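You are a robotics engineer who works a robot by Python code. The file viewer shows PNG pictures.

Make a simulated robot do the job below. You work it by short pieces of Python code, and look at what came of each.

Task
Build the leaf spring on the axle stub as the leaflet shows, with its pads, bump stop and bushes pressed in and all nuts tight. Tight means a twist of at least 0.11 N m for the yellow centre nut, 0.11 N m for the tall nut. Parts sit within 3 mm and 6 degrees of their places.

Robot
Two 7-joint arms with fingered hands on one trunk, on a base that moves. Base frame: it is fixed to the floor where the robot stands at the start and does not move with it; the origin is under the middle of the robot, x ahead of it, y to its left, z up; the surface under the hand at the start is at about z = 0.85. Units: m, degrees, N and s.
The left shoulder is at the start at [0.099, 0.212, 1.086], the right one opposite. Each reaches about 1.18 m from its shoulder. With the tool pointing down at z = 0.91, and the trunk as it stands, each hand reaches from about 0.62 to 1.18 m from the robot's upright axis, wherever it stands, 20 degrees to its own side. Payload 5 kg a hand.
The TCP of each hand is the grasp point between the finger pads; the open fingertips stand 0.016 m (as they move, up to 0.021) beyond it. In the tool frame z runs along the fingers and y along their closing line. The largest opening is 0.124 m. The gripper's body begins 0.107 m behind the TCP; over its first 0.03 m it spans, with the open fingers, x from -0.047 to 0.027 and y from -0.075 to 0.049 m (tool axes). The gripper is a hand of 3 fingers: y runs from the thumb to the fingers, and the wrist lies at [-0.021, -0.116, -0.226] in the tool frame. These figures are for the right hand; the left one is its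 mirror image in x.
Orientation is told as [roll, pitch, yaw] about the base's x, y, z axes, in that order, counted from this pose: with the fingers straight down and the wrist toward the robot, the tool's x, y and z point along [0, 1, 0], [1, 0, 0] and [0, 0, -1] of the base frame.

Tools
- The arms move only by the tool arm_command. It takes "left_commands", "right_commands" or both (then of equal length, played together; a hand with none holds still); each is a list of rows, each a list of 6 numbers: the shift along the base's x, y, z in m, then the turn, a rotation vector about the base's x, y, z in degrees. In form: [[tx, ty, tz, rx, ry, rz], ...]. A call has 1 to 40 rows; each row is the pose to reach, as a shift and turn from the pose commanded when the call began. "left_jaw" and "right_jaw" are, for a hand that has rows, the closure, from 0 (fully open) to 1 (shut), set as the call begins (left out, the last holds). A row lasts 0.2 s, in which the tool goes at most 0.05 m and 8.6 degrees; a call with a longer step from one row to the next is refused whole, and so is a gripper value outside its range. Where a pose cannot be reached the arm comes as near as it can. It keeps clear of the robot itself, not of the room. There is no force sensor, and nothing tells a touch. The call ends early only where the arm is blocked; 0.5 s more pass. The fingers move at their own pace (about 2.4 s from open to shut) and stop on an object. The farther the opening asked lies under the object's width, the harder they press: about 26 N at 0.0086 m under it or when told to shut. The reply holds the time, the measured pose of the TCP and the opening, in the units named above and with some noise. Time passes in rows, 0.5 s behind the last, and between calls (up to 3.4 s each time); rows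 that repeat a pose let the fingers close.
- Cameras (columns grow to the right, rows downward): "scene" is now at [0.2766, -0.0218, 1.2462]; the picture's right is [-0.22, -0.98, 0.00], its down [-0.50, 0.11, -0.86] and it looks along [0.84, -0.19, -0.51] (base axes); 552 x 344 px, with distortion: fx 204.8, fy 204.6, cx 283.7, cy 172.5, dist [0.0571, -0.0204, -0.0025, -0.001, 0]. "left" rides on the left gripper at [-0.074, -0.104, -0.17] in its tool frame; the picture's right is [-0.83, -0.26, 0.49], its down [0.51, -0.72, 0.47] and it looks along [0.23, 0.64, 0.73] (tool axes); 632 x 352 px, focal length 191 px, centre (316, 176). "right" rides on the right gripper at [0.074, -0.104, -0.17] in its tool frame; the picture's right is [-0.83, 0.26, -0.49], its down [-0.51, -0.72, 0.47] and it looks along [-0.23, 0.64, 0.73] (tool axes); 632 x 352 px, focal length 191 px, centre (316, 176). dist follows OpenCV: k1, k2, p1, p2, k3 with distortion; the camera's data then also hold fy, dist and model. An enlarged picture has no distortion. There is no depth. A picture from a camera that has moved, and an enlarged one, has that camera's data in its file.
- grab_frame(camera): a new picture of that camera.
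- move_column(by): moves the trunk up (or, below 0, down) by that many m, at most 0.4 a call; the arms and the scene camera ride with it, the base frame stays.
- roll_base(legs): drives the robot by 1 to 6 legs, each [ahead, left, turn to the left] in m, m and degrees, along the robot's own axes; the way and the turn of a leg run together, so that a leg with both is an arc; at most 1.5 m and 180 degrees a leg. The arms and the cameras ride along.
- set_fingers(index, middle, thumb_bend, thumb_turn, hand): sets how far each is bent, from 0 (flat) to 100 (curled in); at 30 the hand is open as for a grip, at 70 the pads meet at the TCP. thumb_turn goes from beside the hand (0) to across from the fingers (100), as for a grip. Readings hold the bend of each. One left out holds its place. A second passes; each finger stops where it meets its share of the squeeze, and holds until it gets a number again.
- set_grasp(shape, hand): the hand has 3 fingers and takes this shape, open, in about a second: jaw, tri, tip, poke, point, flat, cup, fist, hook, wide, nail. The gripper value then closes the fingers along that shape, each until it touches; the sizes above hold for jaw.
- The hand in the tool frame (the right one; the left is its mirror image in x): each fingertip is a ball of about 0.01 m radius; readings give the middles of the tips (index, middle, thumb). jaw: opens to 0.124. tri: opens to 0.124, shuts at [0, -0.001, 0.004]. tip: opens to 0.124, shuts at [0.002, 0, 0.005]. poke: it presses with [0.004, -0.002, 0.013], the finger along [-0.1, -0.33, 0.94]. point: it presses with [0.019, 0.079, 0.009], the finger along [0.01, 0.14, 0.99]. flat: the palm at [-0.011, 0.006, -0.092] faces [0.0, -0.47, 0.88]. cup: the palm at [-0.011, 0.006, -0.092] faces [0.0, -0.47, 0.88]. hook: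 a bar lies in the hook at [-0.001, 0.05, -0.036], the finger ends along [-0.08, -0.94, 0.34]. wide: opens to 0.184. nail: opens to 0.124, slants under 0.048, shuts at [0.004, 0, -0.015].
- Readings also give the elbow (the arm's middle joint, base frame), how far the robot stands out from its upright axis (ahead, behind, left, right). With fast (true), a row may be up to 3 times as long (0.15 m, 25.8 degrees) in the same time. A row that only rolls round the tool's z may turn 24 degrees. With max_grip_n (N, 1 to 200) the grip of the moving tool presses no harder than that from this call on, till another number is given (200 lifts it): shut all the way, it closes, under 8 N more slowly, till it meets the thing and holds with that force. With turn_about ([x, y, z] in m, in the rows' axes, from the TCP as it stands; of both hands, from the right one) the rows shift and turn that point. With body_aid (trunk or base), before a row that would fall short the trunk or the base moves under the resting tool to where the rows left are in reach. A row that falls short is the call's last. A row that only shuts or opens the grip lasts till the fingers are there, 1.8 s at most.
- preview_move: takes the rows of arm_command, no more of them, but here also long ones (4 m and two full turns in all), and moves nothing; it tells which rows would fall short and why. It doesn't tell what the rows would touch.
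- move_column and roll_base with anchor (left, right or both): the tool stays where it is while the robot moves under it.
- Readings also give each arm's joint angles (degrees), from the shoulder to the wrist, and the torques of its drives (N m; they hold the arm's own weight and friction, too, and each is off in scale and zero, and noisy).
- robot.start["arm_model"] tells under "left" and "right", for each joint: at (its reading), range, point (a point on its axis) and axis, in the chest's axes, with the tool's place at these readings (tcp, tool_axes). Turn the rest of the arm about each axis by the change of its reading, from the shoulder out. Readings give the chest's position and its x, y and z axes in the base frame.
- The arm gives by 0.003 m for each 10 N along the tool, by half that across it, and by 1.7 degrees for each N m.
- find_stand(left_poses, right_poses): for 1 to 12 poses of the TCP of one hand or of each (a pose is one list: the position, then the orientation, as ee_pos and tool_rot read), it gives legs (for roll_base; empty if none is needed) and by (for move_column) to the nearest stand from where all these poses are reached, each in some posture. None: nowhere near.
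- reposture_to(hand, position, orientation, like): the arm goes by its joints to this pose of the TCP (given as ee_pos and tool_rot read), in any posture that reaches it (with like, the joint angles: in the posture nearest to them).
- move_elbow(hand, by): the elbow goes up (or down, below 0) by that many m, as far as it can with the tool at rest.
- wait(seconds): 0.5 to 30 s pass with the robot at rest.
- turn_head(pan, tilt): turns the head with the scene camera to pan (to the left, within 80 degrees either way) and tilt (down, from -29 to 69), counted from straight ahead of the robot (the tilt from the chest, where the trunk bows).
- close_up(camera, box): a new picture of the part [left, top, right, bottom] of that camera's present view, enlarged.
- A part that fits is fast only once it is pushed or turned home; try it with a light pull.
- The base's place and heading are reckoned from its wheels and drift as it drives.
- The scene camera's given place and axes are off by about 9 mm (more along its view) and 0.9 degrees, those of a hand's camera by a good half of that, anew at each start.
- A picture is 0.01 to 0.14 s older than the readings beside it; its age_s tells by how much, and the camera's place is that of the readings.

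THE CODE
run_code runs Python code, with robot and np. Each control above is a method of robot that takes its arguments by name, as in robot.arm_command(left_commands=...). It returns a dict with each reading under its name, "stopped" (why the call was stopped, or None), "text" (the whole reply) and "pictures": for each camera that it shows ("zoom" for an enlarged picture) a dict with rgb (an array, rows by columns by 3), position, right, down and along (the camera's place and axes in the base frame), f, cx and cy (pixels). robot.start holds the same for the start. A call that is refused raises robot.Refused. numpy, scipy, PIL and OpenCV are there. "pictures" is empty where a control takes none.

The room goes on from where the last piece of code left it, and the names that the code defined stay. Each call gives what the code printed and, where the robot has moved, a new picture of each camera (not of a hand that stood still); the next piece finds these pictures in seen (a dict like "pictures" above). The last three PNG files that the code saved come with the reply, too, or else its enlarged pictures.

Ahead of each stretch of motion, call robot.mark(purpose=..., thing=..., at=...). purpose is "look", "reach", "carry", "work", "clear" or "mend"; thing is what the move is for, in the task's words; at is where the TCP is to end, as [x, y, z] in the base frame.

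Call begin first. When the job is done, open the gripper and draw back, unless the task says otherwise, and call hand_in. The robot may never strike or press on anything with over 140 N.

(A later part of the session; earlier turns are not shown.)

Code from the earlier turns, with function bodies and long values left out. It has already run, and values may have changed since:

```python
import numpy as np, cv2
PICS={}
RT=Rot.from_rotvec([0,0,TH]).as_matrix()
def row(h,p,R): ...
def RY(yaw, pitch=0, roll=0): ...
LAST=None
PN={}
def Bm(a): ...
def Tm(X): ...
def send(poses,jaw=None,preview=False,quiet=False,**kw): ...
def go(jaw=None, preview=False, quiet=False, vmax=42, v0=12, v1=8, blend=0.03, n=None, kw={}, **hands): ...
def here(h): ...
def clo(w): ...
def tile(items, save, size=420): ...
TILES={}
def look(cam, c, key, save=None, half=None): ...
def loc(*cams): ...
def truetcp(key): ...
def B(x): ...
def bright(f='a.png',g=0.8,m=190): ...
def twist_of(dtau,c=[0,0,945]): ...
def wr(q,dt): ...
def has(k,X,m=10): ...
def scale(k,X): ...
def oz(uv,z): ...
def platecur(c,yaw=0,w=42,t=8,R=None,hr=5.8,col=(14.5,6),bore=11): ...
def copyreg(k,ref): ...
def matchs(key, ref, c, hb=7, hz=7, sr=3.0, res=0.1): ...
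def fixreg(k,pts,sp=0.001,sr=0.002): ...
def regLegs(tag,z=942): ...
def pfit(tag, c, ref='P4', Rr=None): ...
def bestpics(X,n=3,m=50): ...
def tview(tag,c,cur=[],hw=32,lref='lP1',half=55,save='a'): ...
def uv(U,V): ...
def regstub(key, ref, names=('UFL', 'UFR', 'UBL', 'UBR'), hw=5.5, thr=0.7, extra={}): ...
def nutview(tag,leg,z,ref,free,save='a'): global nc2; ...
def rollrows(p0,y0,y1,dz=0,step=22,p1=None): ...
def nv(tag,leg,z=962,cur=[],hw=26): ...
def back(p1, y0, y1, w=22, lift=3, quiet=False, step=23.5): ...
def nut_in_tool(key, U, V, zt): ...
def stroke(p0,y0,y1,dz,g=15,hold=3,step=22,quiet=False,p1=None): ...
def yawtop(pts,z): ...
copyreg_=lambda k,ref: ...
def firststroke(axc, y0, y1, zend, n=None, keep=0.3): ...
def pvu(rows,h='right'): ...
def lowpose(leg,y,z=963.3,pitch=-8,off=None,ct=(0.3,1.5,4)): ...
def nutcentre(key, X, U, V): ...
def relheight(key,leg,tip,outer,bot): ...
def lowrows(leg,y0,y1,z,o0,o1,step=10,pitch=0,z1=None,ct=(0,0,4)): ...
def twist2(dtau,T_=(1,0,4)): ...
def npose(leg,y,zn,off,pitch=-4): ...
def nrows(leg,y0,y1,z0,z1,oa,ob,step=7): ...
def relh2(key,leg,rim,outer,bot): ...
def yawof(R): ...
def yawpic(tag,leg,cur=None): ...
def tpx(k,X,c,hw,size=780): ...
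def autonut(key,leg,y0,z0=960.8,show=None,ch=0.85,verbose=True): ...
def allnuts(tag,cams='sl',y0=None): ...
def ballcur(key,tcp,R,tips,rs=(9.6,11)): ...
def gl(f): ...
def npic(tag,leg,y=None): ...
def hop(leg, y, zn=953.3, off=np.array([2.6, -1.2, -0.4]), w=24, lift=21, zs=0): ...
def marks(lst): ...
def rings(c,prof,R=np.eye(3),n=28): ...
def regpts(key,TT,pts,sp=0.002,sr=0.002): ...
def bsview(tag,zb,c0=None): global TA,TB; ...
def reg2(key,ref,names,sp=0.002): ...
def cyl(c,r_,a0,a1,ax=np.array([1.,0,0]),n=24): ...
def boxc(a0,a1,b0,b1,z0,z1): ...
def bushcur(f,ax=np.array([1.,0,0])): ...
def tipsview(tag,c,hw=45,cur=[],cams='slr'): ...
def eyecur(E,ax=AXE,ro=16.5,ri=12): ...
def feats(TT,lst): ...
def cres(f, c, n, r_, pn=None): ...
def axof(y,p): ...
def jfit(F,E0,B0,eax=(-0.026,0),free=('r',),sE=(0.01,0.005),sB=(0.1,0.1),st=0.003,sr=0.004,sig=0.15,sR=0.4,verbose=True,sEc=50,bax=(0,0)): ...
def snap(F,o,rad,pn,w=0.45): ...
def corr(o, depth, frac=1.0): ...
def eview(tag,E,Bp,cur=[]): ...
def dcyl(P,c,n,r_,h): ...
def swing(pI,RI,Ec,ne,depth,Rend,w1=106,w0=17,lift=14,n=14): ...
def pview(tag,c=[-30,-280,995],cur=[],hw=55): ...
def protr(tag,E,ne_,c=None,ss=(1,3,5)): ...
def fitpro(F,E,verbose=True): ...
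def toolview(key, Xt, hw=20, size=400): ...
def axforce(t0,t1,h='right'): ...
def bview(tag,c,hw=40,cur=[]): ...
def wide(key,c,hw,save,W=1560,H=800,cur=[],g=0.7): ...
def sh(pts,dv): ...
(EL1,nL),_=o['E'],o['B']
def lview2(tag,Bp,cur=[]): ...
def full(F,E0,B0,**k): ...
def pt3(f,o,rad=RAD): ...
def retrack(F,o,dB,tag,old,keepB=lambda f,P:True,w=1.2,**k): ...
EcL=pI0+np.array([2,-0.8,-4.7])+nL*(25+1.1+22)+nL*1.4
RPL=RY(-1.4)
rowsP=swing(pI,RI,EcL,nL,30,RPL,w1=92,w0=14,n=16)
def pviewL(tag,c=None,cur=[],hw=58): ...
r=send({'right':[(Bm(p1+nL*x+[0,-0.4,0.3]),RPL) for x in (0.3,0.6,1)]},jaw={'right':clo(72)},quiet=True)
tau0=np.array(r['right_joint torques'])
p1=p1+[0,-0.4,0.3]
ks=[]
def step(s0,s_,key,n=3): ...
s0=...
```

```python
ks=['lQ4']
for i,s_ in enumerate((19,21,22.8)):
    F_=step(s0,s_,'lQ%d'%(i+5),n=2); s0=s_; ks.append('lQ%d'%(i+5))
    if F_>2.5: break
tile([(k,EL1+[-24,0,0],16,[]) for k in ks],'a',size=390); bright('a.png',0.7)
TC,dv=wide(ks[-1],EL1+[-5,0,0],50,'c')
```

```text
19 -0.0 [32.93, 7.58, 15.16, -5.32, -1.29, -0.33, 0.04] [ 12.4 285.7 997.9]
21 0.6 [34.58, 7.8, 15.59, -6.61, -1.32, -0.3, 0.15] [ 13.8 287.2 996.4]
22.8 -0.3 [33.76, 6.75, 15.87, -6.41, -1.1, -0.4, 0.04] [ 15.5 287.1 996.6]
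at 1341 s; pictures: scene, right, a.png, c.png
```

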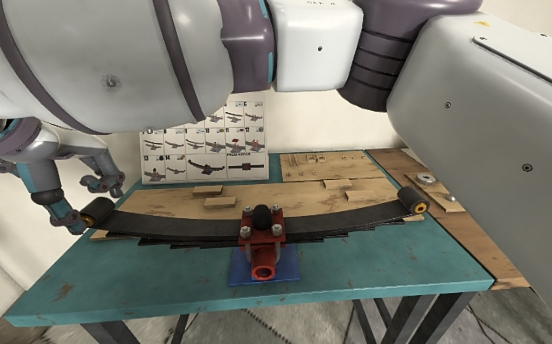

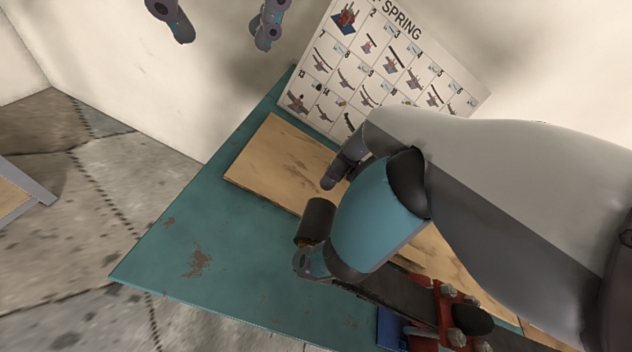

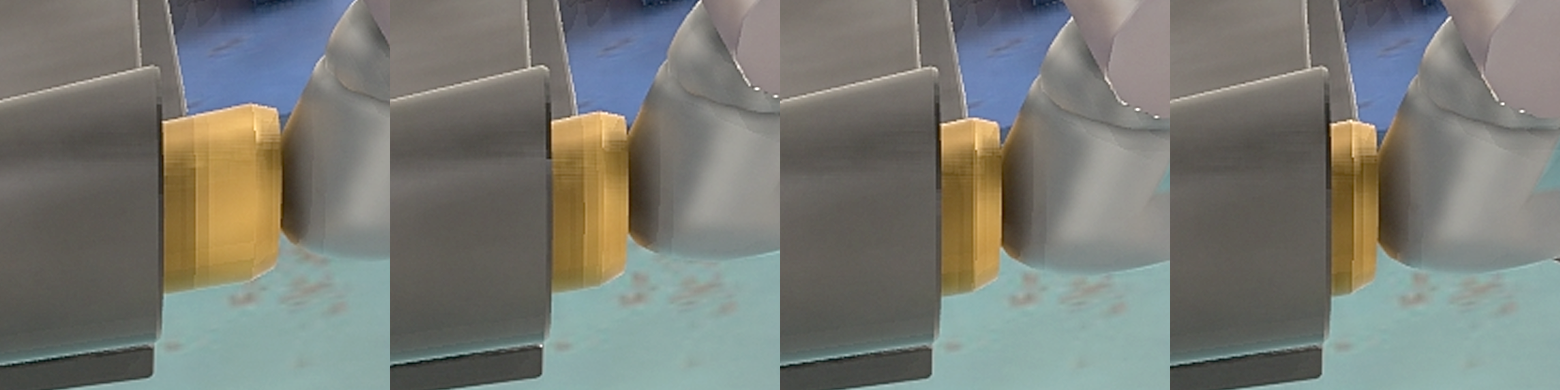

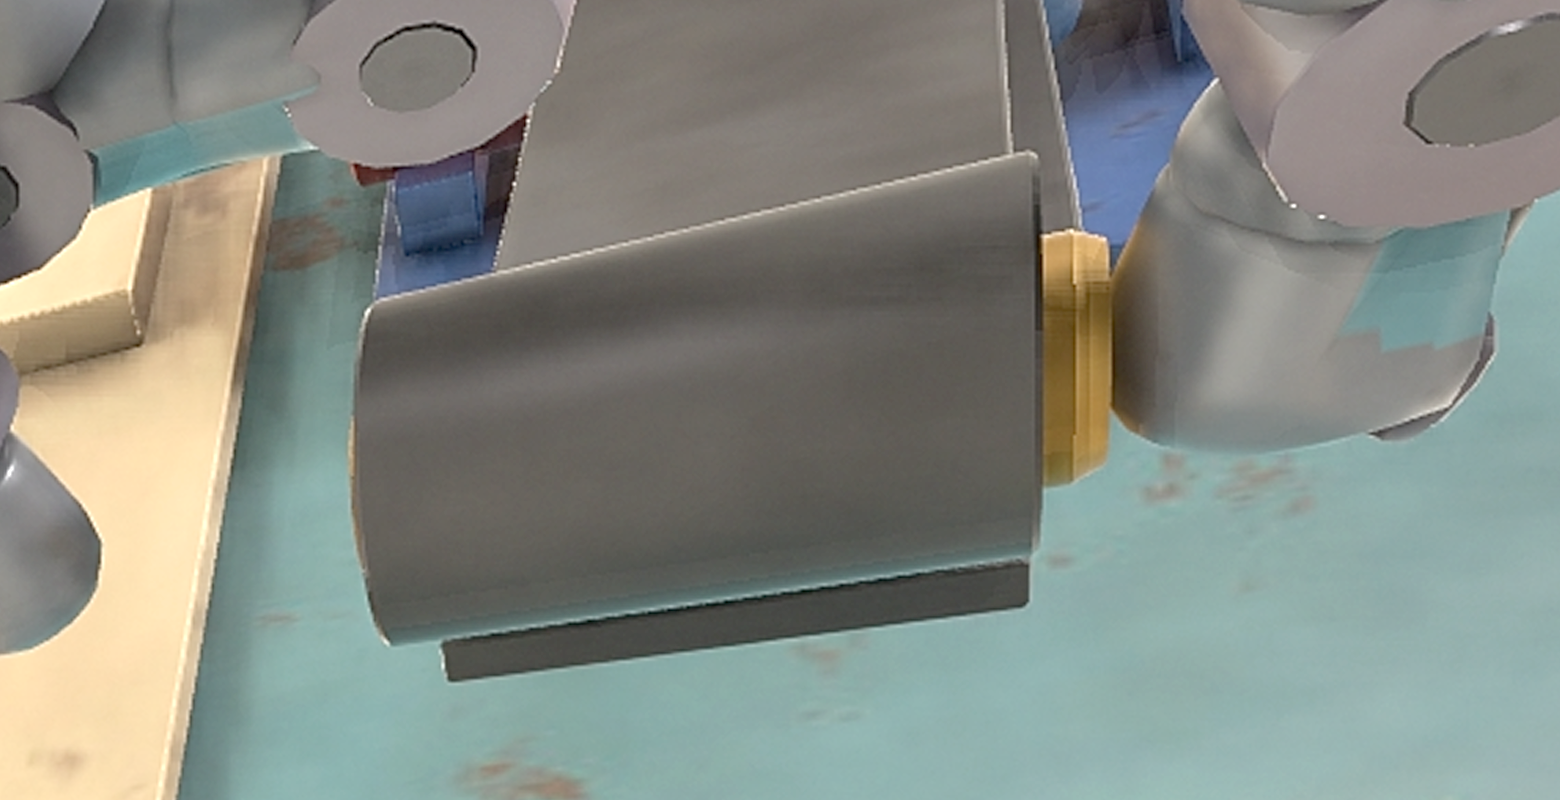

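```python
ks=['lQ7']
for i,s_ in enumerate((23.8,25.0)):
    F_=step(s0,s_,'lQ%d'%(i+8),n=1); s0=s_; ks.append('lQ%d'%(i+8))
    if F_>2.5: break
tile([(k,EL1+[-22,0,0],14,[]) for k in ks],'a',size=500); bright('a.png',0.7)
TC,dv=wide(ks[-1],EL1+[-5,0,0],50,'c')
```

```text
23.8 0.3 [33.2, 7.52, 15.91, -6.64, -1.26, -0.29, 0.12] [ 17.4 286.4 997.2]
25.0 0.1 [33.79, 7.39, 15.92, -7.15, -1.16, -0.27, 0.07] [ 18.1 287.5 997.2]
at 1342 s; pictures: scene, a.png, c.png
```

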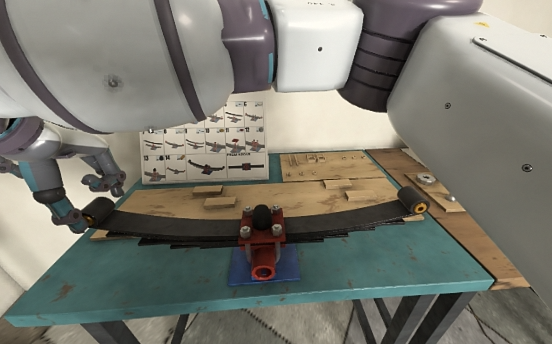

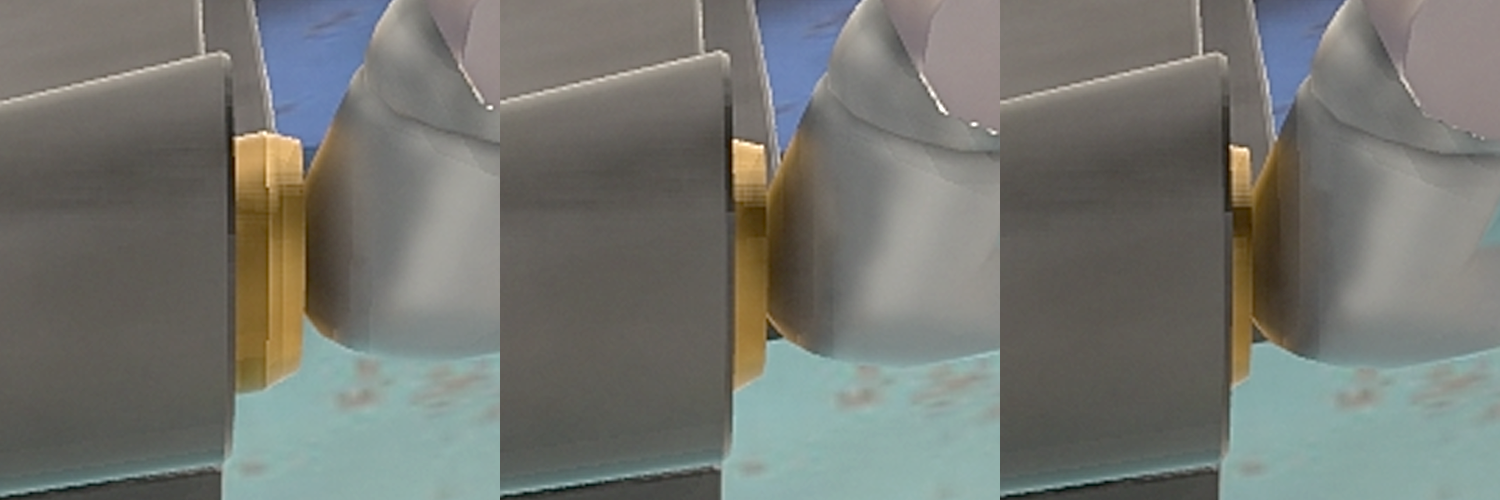

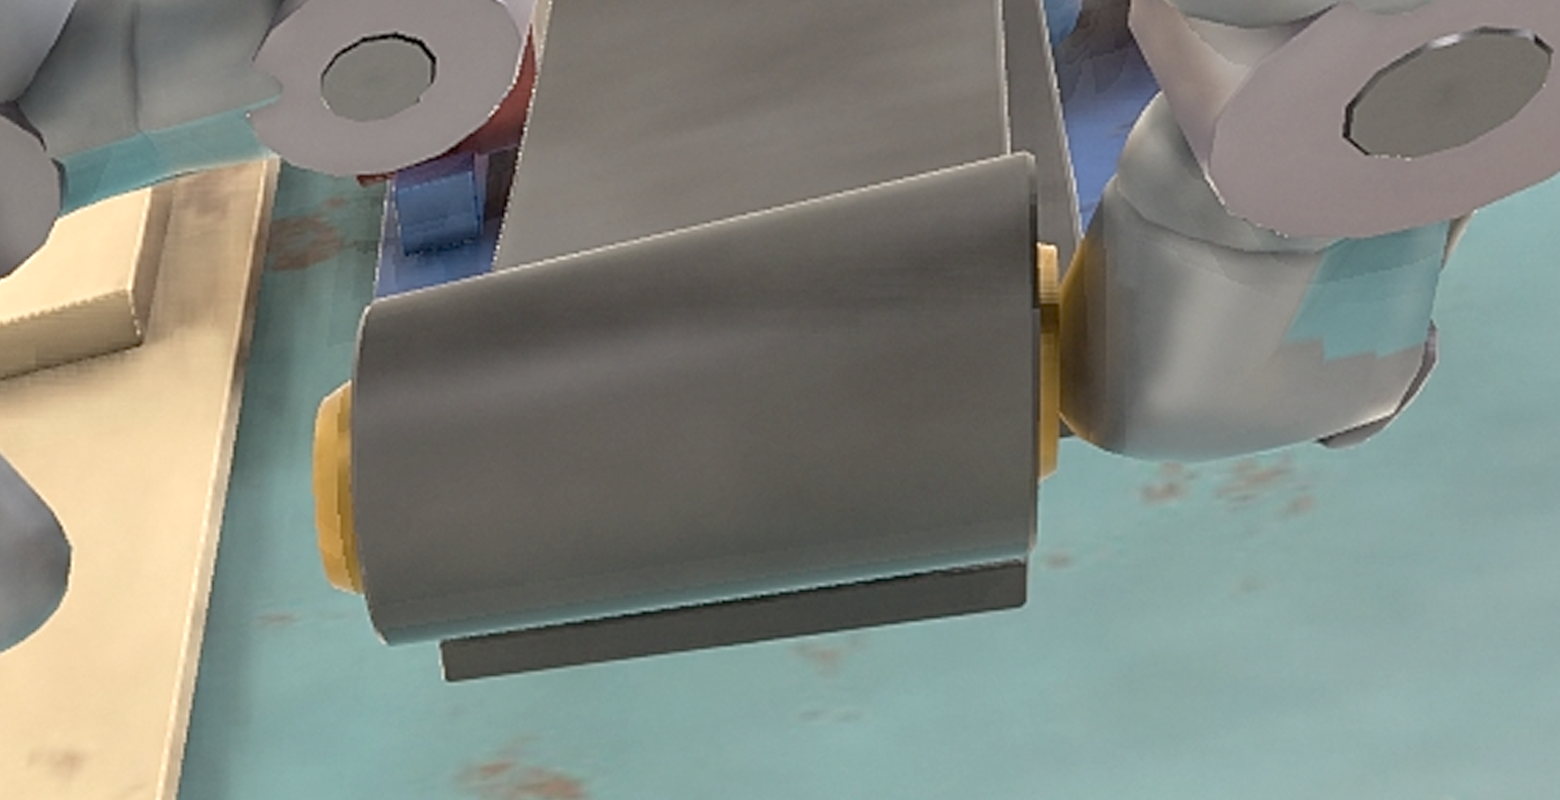

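```python
tile([('sB0',[421.5,-256,922],26,[]),('sC1',[428.8,-207,895],26,[])],'a',size=700); bright('a.png',0.8)
print(Tm(PICS['sC1']['position']))
pc,Rc=here('right'); print(pc, LAST['right_fingertips'])
TT=np.array([0,-47,3.6]); thumb=pc+(Rc@TT)@RT; print('thumb cmd',thumb)
for pit in (-30,-45,-55,-65):
    R=RY(-1.4,pit); p=thumb+[8,0,0]-(R@TT)@RT
    rr=robot.preview_move(right_commands=[[float(x) for x in row('right',Bm(p),R)]]); print(pit,p.round(1),rr['text'].split('\n')[0][:220])
```

```text
[-292.7662  -28.1369 1230.7   ]
[ 18.8481 286.0537 996.6229] [[-0.0002, 0.0448, 0.0043], [-0.0136, -0.0042, -0.0574], [0.0003, -0.0474, 0.0041]]
thumb cmd [-28.1379 287.202  993.0229]
-30 [  18.8  286.3 1019.6] every row is in reach
-45 [  10.5  286.5 1028.8] every row is in reach
-55 [   3.9  286.6 1033.6] every row is in reach
-65 [  -3.5  286.8 1037.1] right hand would fall short: row 1 (row 1: the arm would meet the robot's body; short by 0.003 m and 4.0 degrees; another posture of the arm reaches the last pose; with body_aid the robot looks for a place from which the
at 1342 s; pictures: scene, a.png
```

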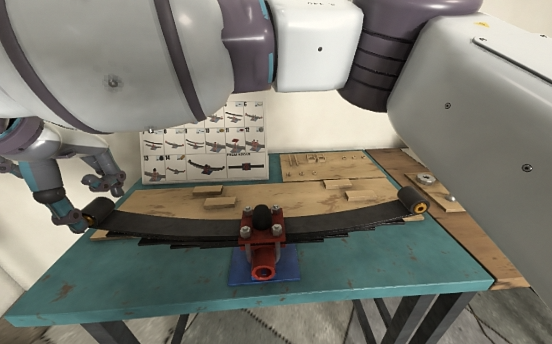

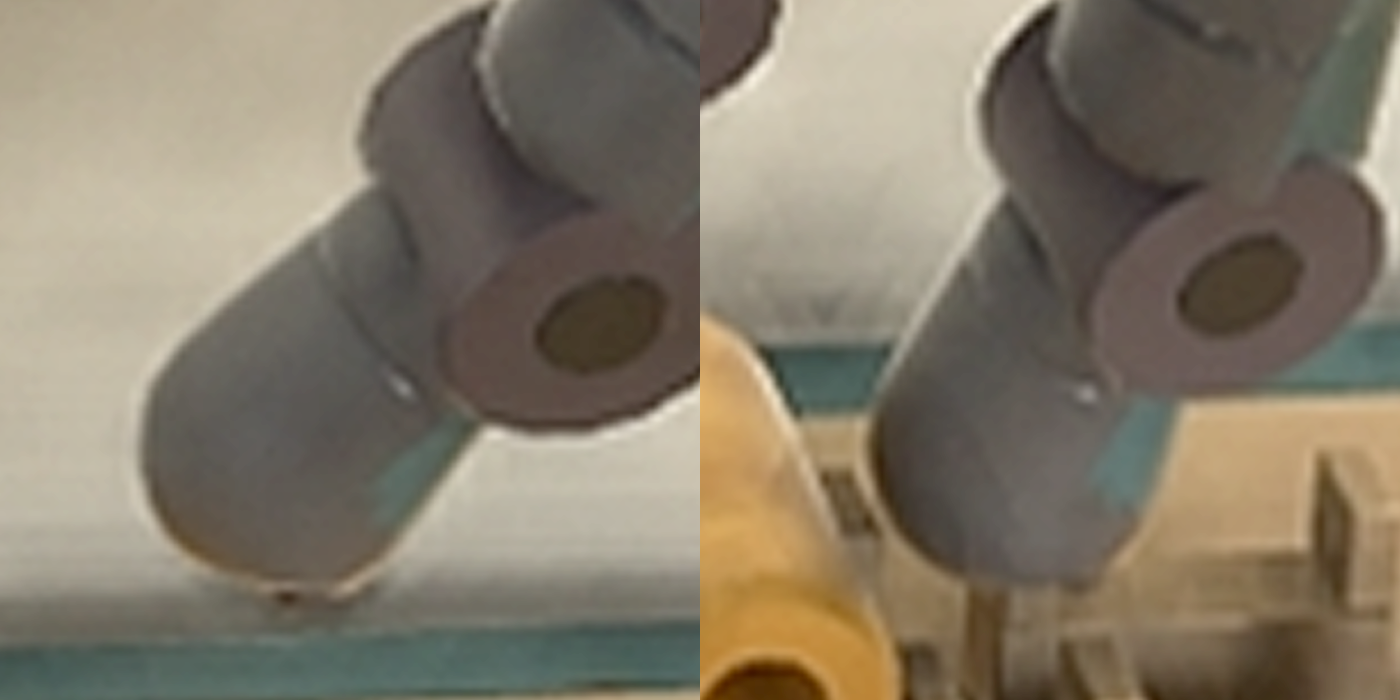

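```python
robot.mark(purpose='mend',thing='push the second orange bush through, to press it in from the other side',at=list(Bm([14,286.5,1027])))
rows_=[]
for u,back_ in zip((0.08,0.26,0.45,0.64,0.83,0.95,1.0),(1.5,2.5,2.5,2.5,2.5,2.2,2)):
    R=RY(-1.4,-42*u); rows_.append((Bm(thumb-nL*back_-(R@TT)@RT),R))
r=send({'right':rows_}); RT42=RY(-1.4,-42)
TA,TC,dv=pviewL('P2',c=EL1+[-18,0,0],hw=40)
```

```text
clock 1343.6 stopped None
right T [   1.2  287.3 1026.7] rpy [  0.4 -41.8  -1.3] w 0.0723 tip bend [46.0, 93.0, 47.0, 100.0] 
   tips [[-0.0002, 0.0448, 0.0043], [-0.0136, -0.0042, -0.0574], [0.0003, -0.0474, 0.0041]] 
   q [150.9, -11.2, -96.8, 114.7, 40.8, -114.9, 118.3] tau [29.12, 8.9, 14.5, -5.68, -1.49, -1.23, 0.24] elbow [-0.051 -0.112  1.254]
autoreg [('scene', 20)]
at 1344 s; pictures: scene, right, a.png, c.png
```

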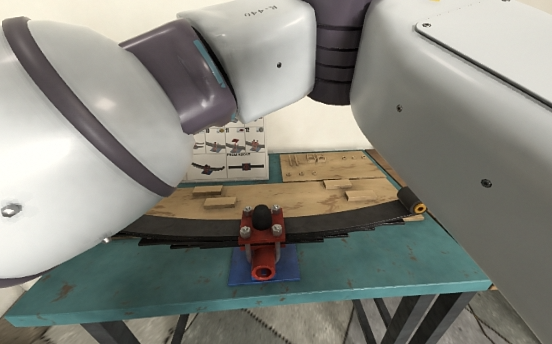

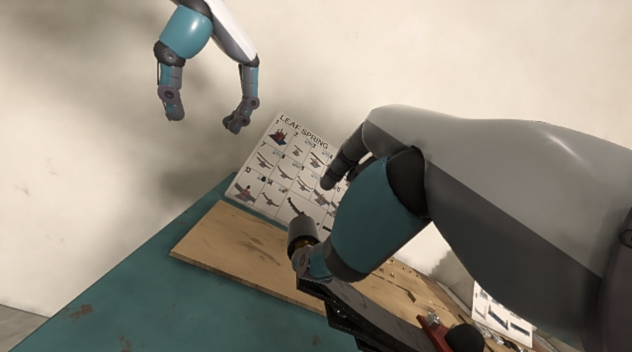

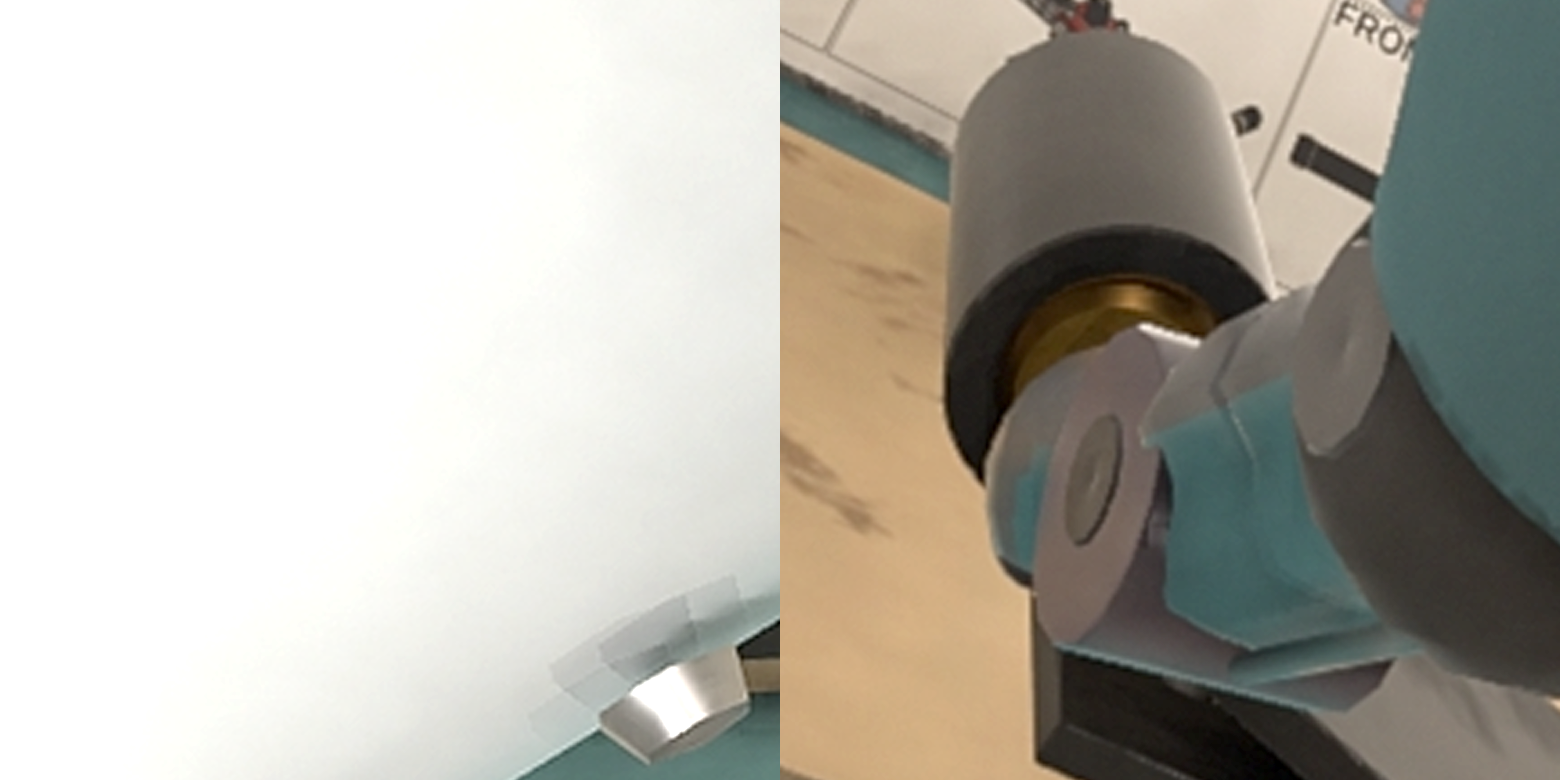

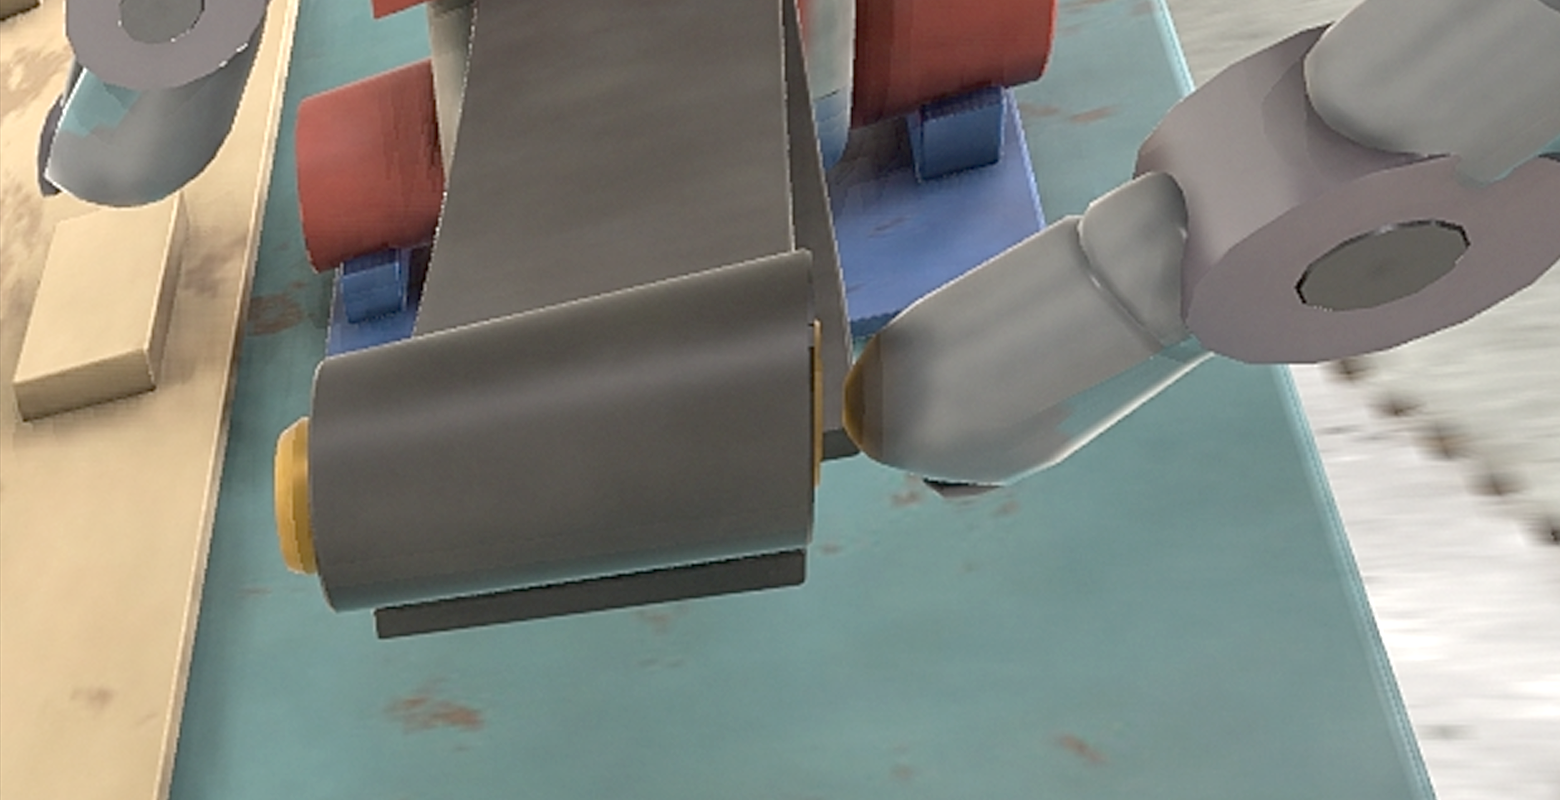

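```python
pT,_=here('right'); tau0=np.array(LAST['right_joint torques']); ks=[]; s0=0
for i,s_ in enumerate((6.5,9)):
    r=send({'right':[(Bm(pT+nL*x),RT42) for x in np.linspace(s0,s_,3)[1:]]},quiet=True); s0=s_; F_=axforce(tau0,r['right_joint torques'])
    look('left',EL1+[-4,0,0],'lR%d'%i,half=40); copyreg('lR%d'%i,'lM1'); ks.append('lR%d'%i); print(s_,round(F_,1),r['right_joint torques'],Tm(r['right_ee_pos']).round(1),r['right_tool_rot'])
    if F_>2: break
wide(ks[0],EL1+[0,0,0],50,'a',H=600); wide(ks[-1],EL1+[0,0,0],50,'c',H=600)
```

```text
6.5 0.1 [28.42, 9.17, 13.98, -5.63, -1.67, -1.08, 0.17] [   8.9  287.5 1027.1] [0.3, -41.7, -24.3]
9 1.6 [28.98, 9.81, 14.03, -6.63, -1.8, -1.02, 0.19] [  10.   287.6 1026.9] [0.3, -41.6, -24.1]
at 1345 s; pictures: scene, right, a.png, c.png
```

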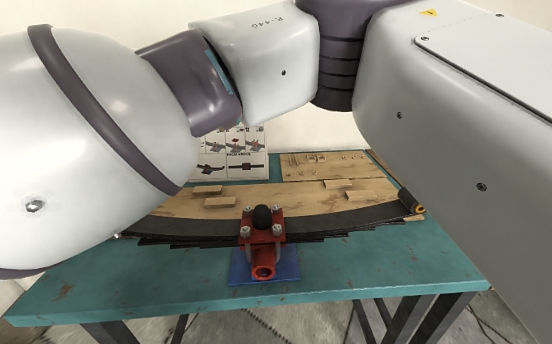

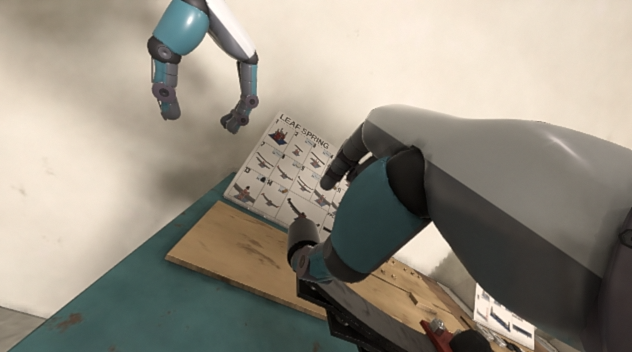

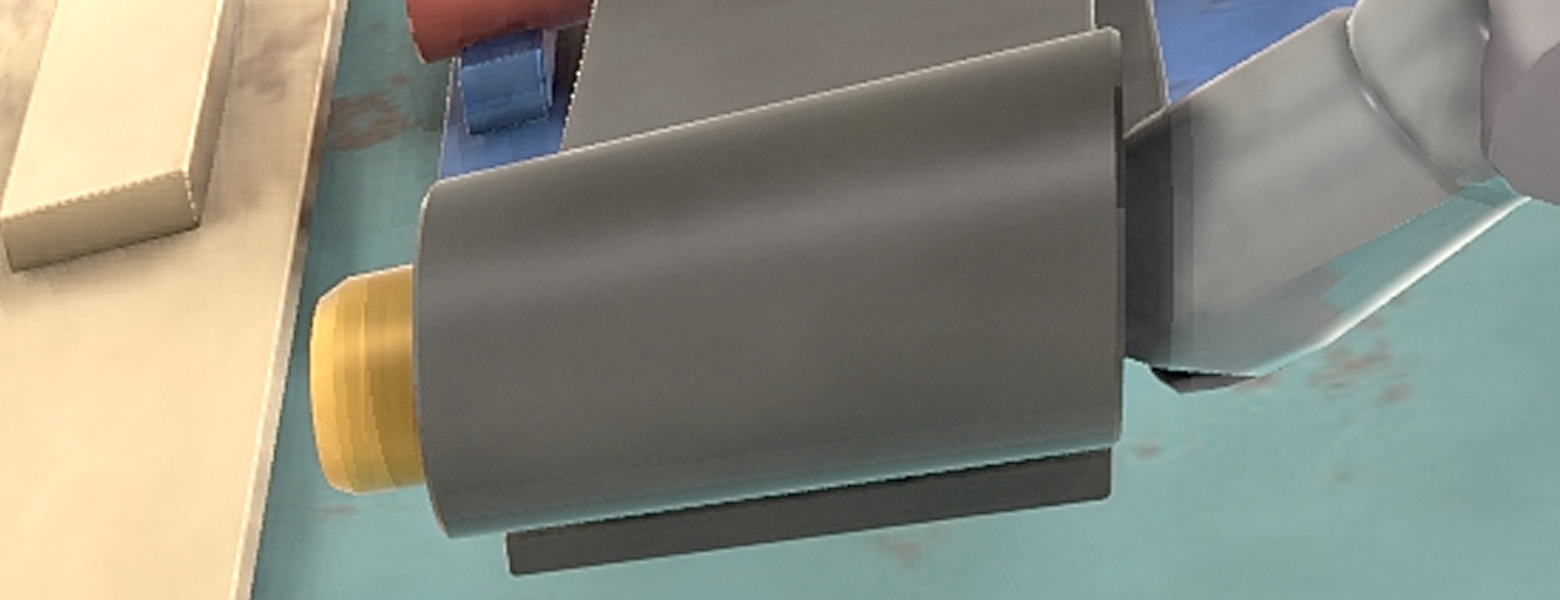

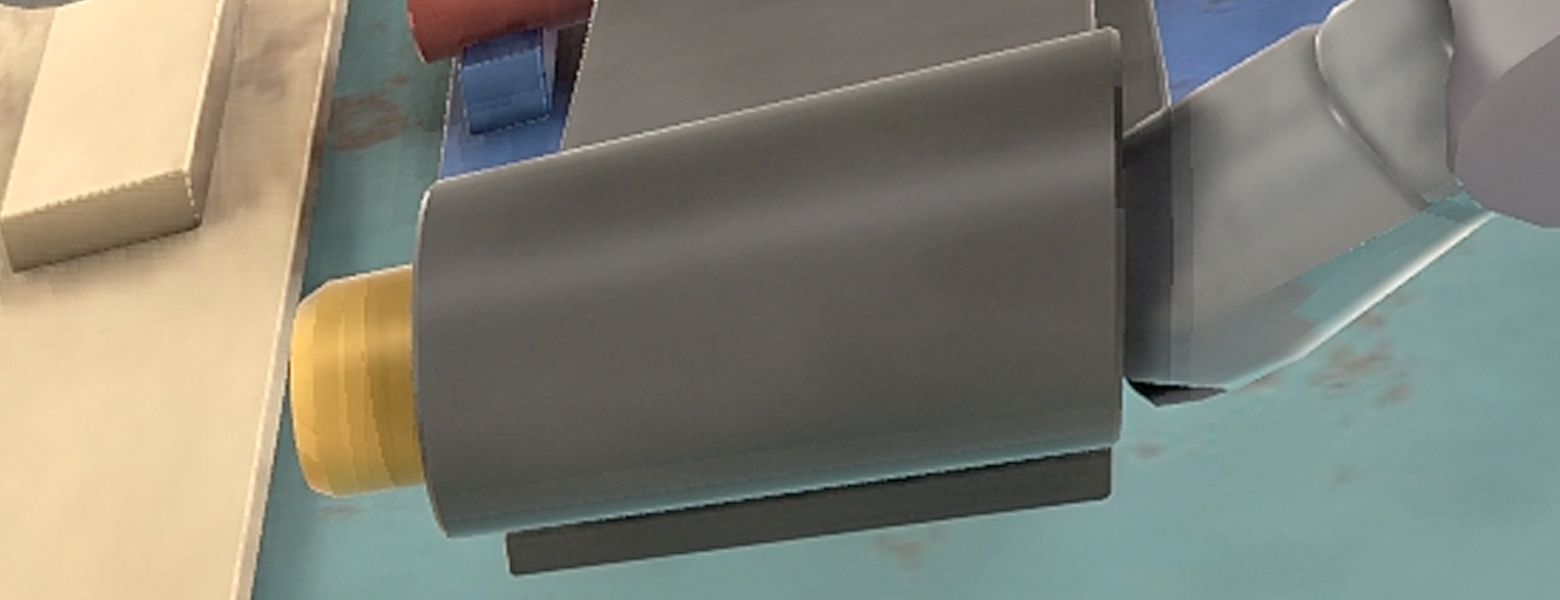

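```python
r=send({'right':[(Bm(pT+nL*x+np.array([0,-0.9,1.0])*u),RT42) for x,u in ((9.3,0.8),(10.5,1.1),(11.8,1.2))]},quiet=True); F_=axforce(tau0,r['right_joint torques'])
look('left',EL1+[-4,0,0],'lR2',half=40); copyreg('lR2','lM1'); print(round(F_,1),r['right_joint torques'],Tm(r['right_ee_pos']).round(1),r['right_tool_rot'])
wide('lR2',EL1+[0,0,0],50,'c',H=600)
```

```text
3.2 [29.19, 11.24, 13.48, -6.94, -1.88, -1.17, 0.04] [  11.   288.2 1027.5] [0.2, -41.6, -24.2]
at 1346 s; pictures: scene, c.png
```

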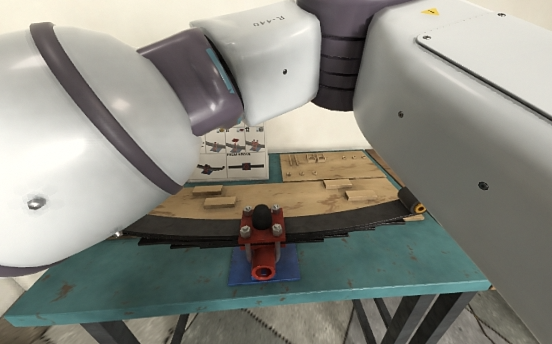

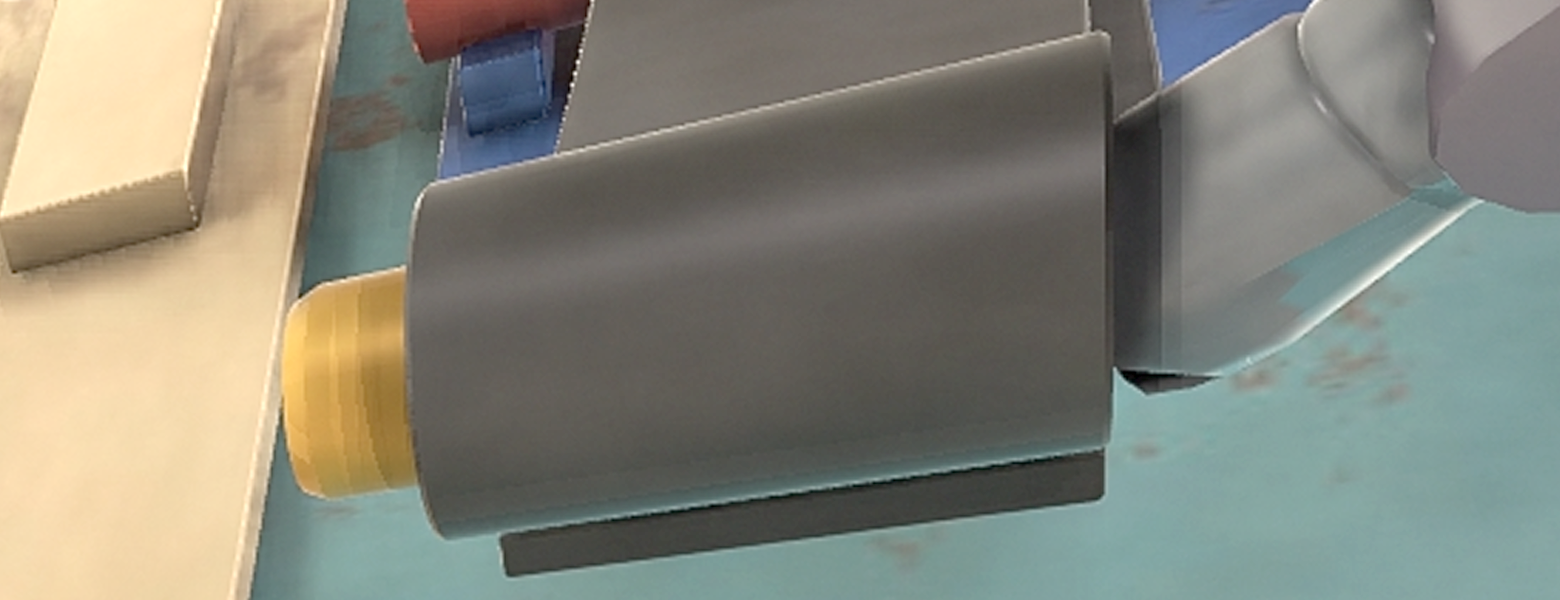

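```python
pc,Rc=here('right'); RR_=RY(88.6,-3,5)
bm=EcL+nL*(1.1+22+11.5); GR=bm-(RR_@np.array([0.5,-1,3.8]))@RT; print(GR)
w=[(pc-nL*16,Rc),(pc-nL*20+[0,0,28],RY(5,-30)),([10,287,1050],RY(50,-12,2)),(GR+[2,0,45],RR_),(GR+[1,0,22],RR_)]
r=go(right=w,preview=True,vmax=25,v0=6,v1=6,blend=0.012)
if 'every row' in r['text']:
    r=go(right=w,vmax=25,v0=6,v1=6,blend=0.012)
    r=go(right=[(GR,RR_)],jaw={'right':clo(33)},vmax=6,v0=3,v1=4)
    TA,TC,dv=pviewL('P3',c=EL1+[22,0,0],hw=45)
```

```text
[ 39.2921 286.8101 996.6008]
27 rows: every row is in reach
right fingertips at the last pose, as now bent (base frame): [[0.83, 0.294, 1.017], [0.825, 0.239, 1.075], [0.792, 0.209, 1.013]]
clock 1351.8 stopped None
right T [  38.6  287.4 1017.5] rpy [ 5.  -2.8 88.6] w 0.0725 tip bend [46.0, 93.0, 47.0, 100.0] 
   tips [[-0.0002, 0.0448, 0.0043], [-0.0136, -0.0042, -0.0574], [-0.0005, -0.0466, 0.0045]] 
   q [130.1, 6.9, -74.7, 91.2, 101.0, -66.1, -2.9] tau [40.04, 0.84, 17.73, -1.36, 0.45, 1.25, 0.25] elbow [ 0.    -0.259  1.114]
clock 1353.2 stopped None
right T [ 39.  285.8 997.7] rpy [ 5.1 -2.8 88.6] w 0.0319 tip bend [59.0, 93.0, 59.0, 100.0] 
   tips [[0.0012, 0.0259, 0.0052], [-0.0136, -0.0042, -0.0574], [0.0, -0.0269, 0.0041]] 
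   q [128.6, 7.3, -75.4, 92.1, 99.7, -65.3, -2.9] tau [39.32, -0.6, 17.34, -1.18, 0.26, 1.21, 0.07] elbow [ 0.001 -0.262  1.097]
autoreg [('scene', 49)]
at 1353 s; pictures: scene, right, a.png, c.png
```

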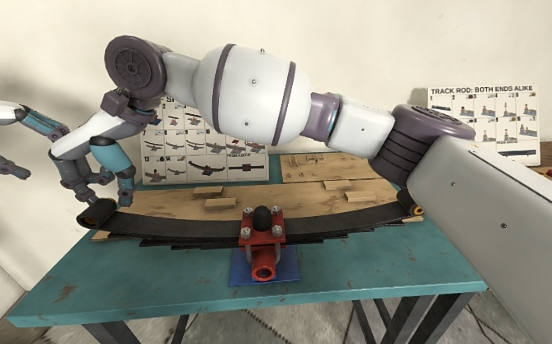

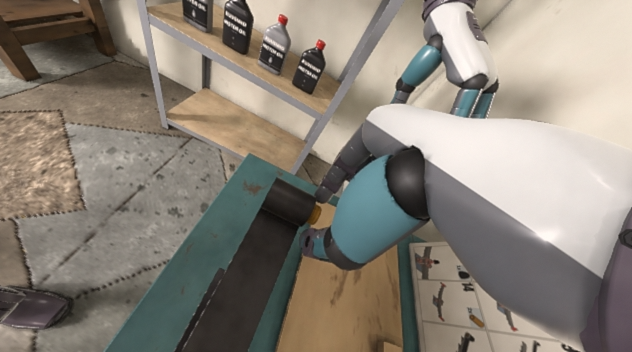

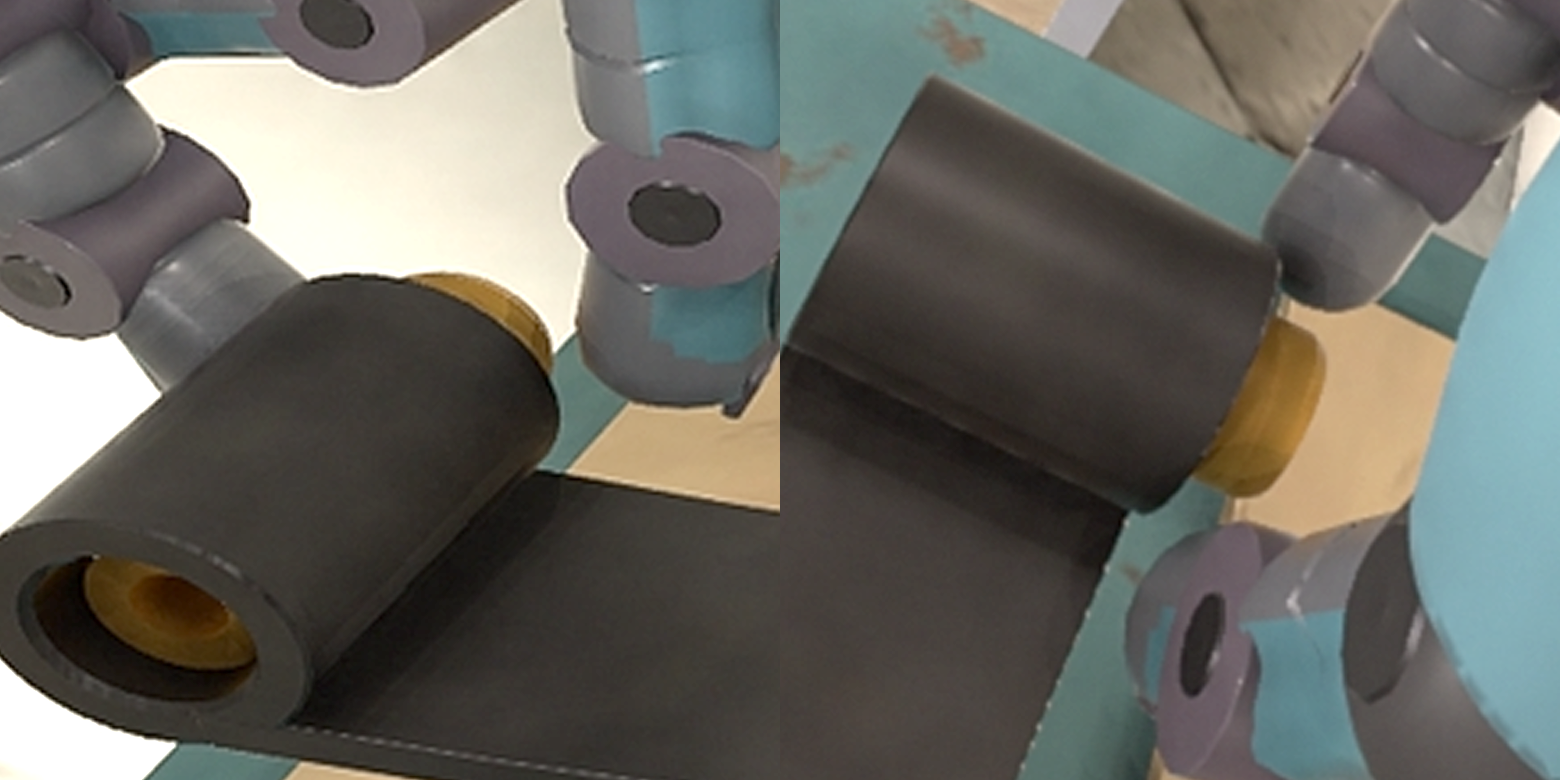

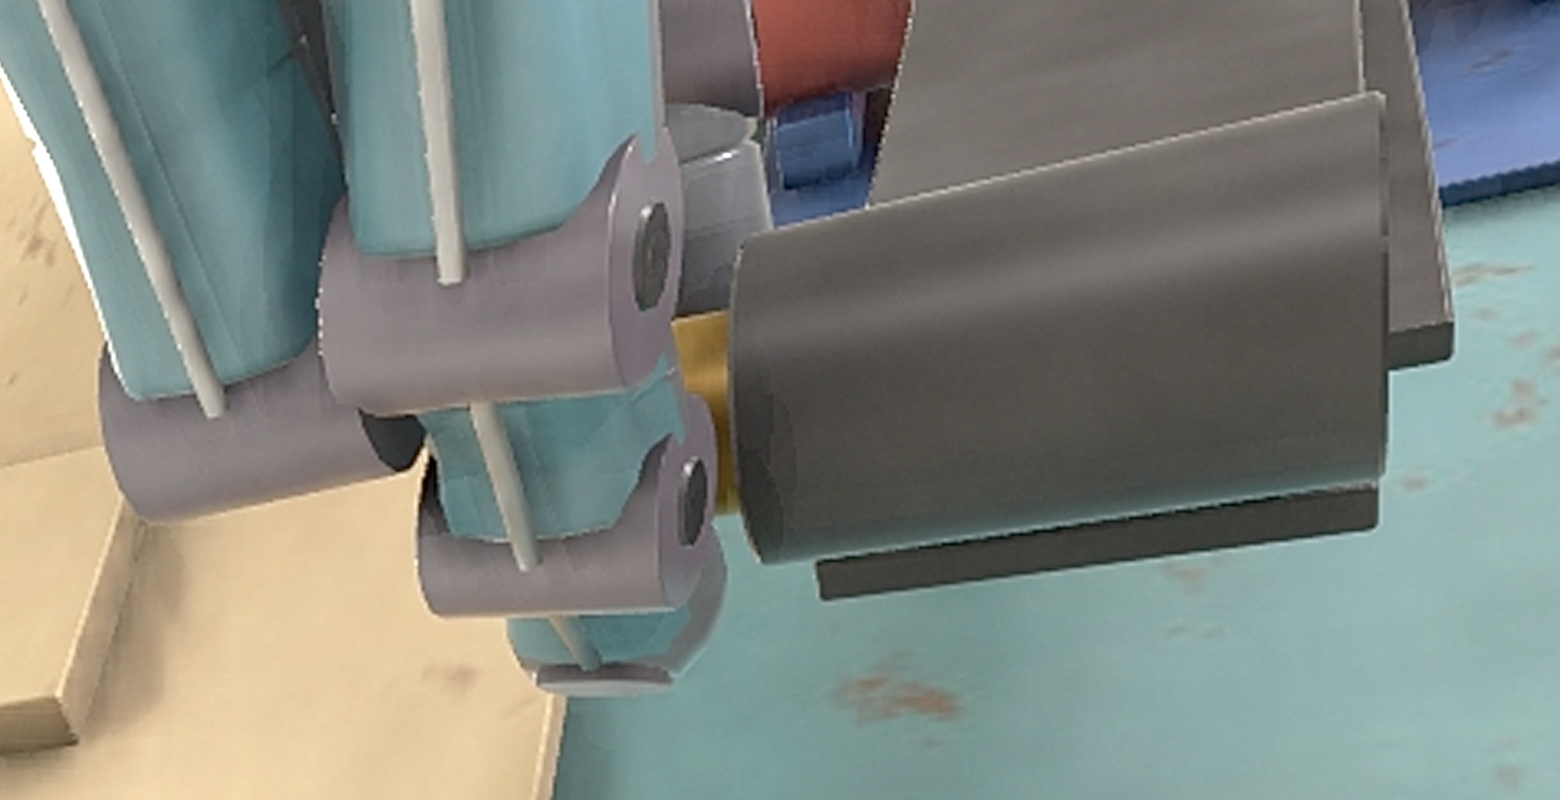

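```python
FS=feats(TA,[('E','c',21.5,'Ro',[(310,279),(370,274),(440,290),(510,335),(552,385),(558,425),(1280,275),(1262,335),(1225,420),(1180,490),(1150,512)]),('E','s',0,'Ro',[(200,365),(100,450),(30,512),(545,462),(960,85),(1100,158),(1250,235)]),
 ('E','c',-21.5,'Ro',[(60,520),(130,523),(210,555),(10,665),(60,707),(140,735),(900,125),(850,225),(800,320)]),
 ('B','c',23.2,'rb',[(430,273),(480,280),(525,305),(550,345)]),('B','c',25,'rf',[(1327,365),(1310,425),(1280,480)]),('B','s',0,'rb',[(1290,322),(1215,490)])])
FL=feats(TC,[('E','s',0,'Ro',sh([(780,228),(950,190),(1150,143),(1350,97),(790,561),(950,538),(1150,508),(1350,479)],dv)),('E','c',21.7,'Ro',sh([(730,400),(735,280),(745,510)],dv)),('B','s',0,'rb',sh([(700,313),(728,513)],dv))])
kwf=dict(sR=0.05,sEc=1.5,st=0.004,sr=0.002,free=('l','r'),eax=(-0.03,0),sE=(0.004,0.003),sB=(0.004,0.004),bax=(-0.03,0))
oP,FP,pn=full(FS+FL,EL1+[2.5,0,0],EL1+[10.5,0,-.5],**kwf)
for q in pn: PN[q]=pn[q]
def relballs(key,o):
    t,R=PICS[key]['tcp']; tt=truetcp(key); tips=LAST['right_fingertips']; E_,n_=o['E']
    for nm,t_ in (('index',tips[0]),('thumb',tips[2])):
        P=tt+(R@np.array(t_)*1000)@RT-E_; print(nm,'from rear face',round(P@n_-22,1),'lateral',(P-n_*(P@n_))[1:].round(1))
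    return tt,R,tips
tt,R,tips=relballs('rP3',oP); print(tt,here('right')[0])
cur=eyecur(*oP['E'],ro=16.7)[:2]
tile([(k,EL1+[33,0,0],38,cur+ballcur(k,tt,R,tips,rs=(9.6,10.5))) for k in ('sP3','rP3','lP3')],'a',size=530); bright('a.png')
```

```text
eye [  4.1  280.74 995.24] [ 1.    -0.028 -0.003] bush [ 11.67 280.63 994.43] [ 1.   -0.03  0.  ] {'Ro': np.float64(16.74), 'Ri': np.float64(10.7), 'rb': np.float64(10.42), 'rf': np.float64(9.22), 'rh': np.float64(4.8)}
tip depth, off b, off z, yaw, pitch [54.57  0.07 -0.71 -0.08  0.19] +- [0.13 0.14 0.13 0.27 0.25] rms 0.101 max 0.31
cam [-1.4 -3.   0.9] [ 0.06  0.13 -0.06]
cam [-1.8 -3.6 -1.7] [-0.    0.02 -0.04]
index from rear face 9.0 lateral [28.3 -2.5]
thumb from rear face 10.5 lateral [-24.5  -4.1]
[ 36.9158 282.0027 996.4204] [ 39.2921 286.8101 996.6008]
at 1353 s; pictures: a.png
```

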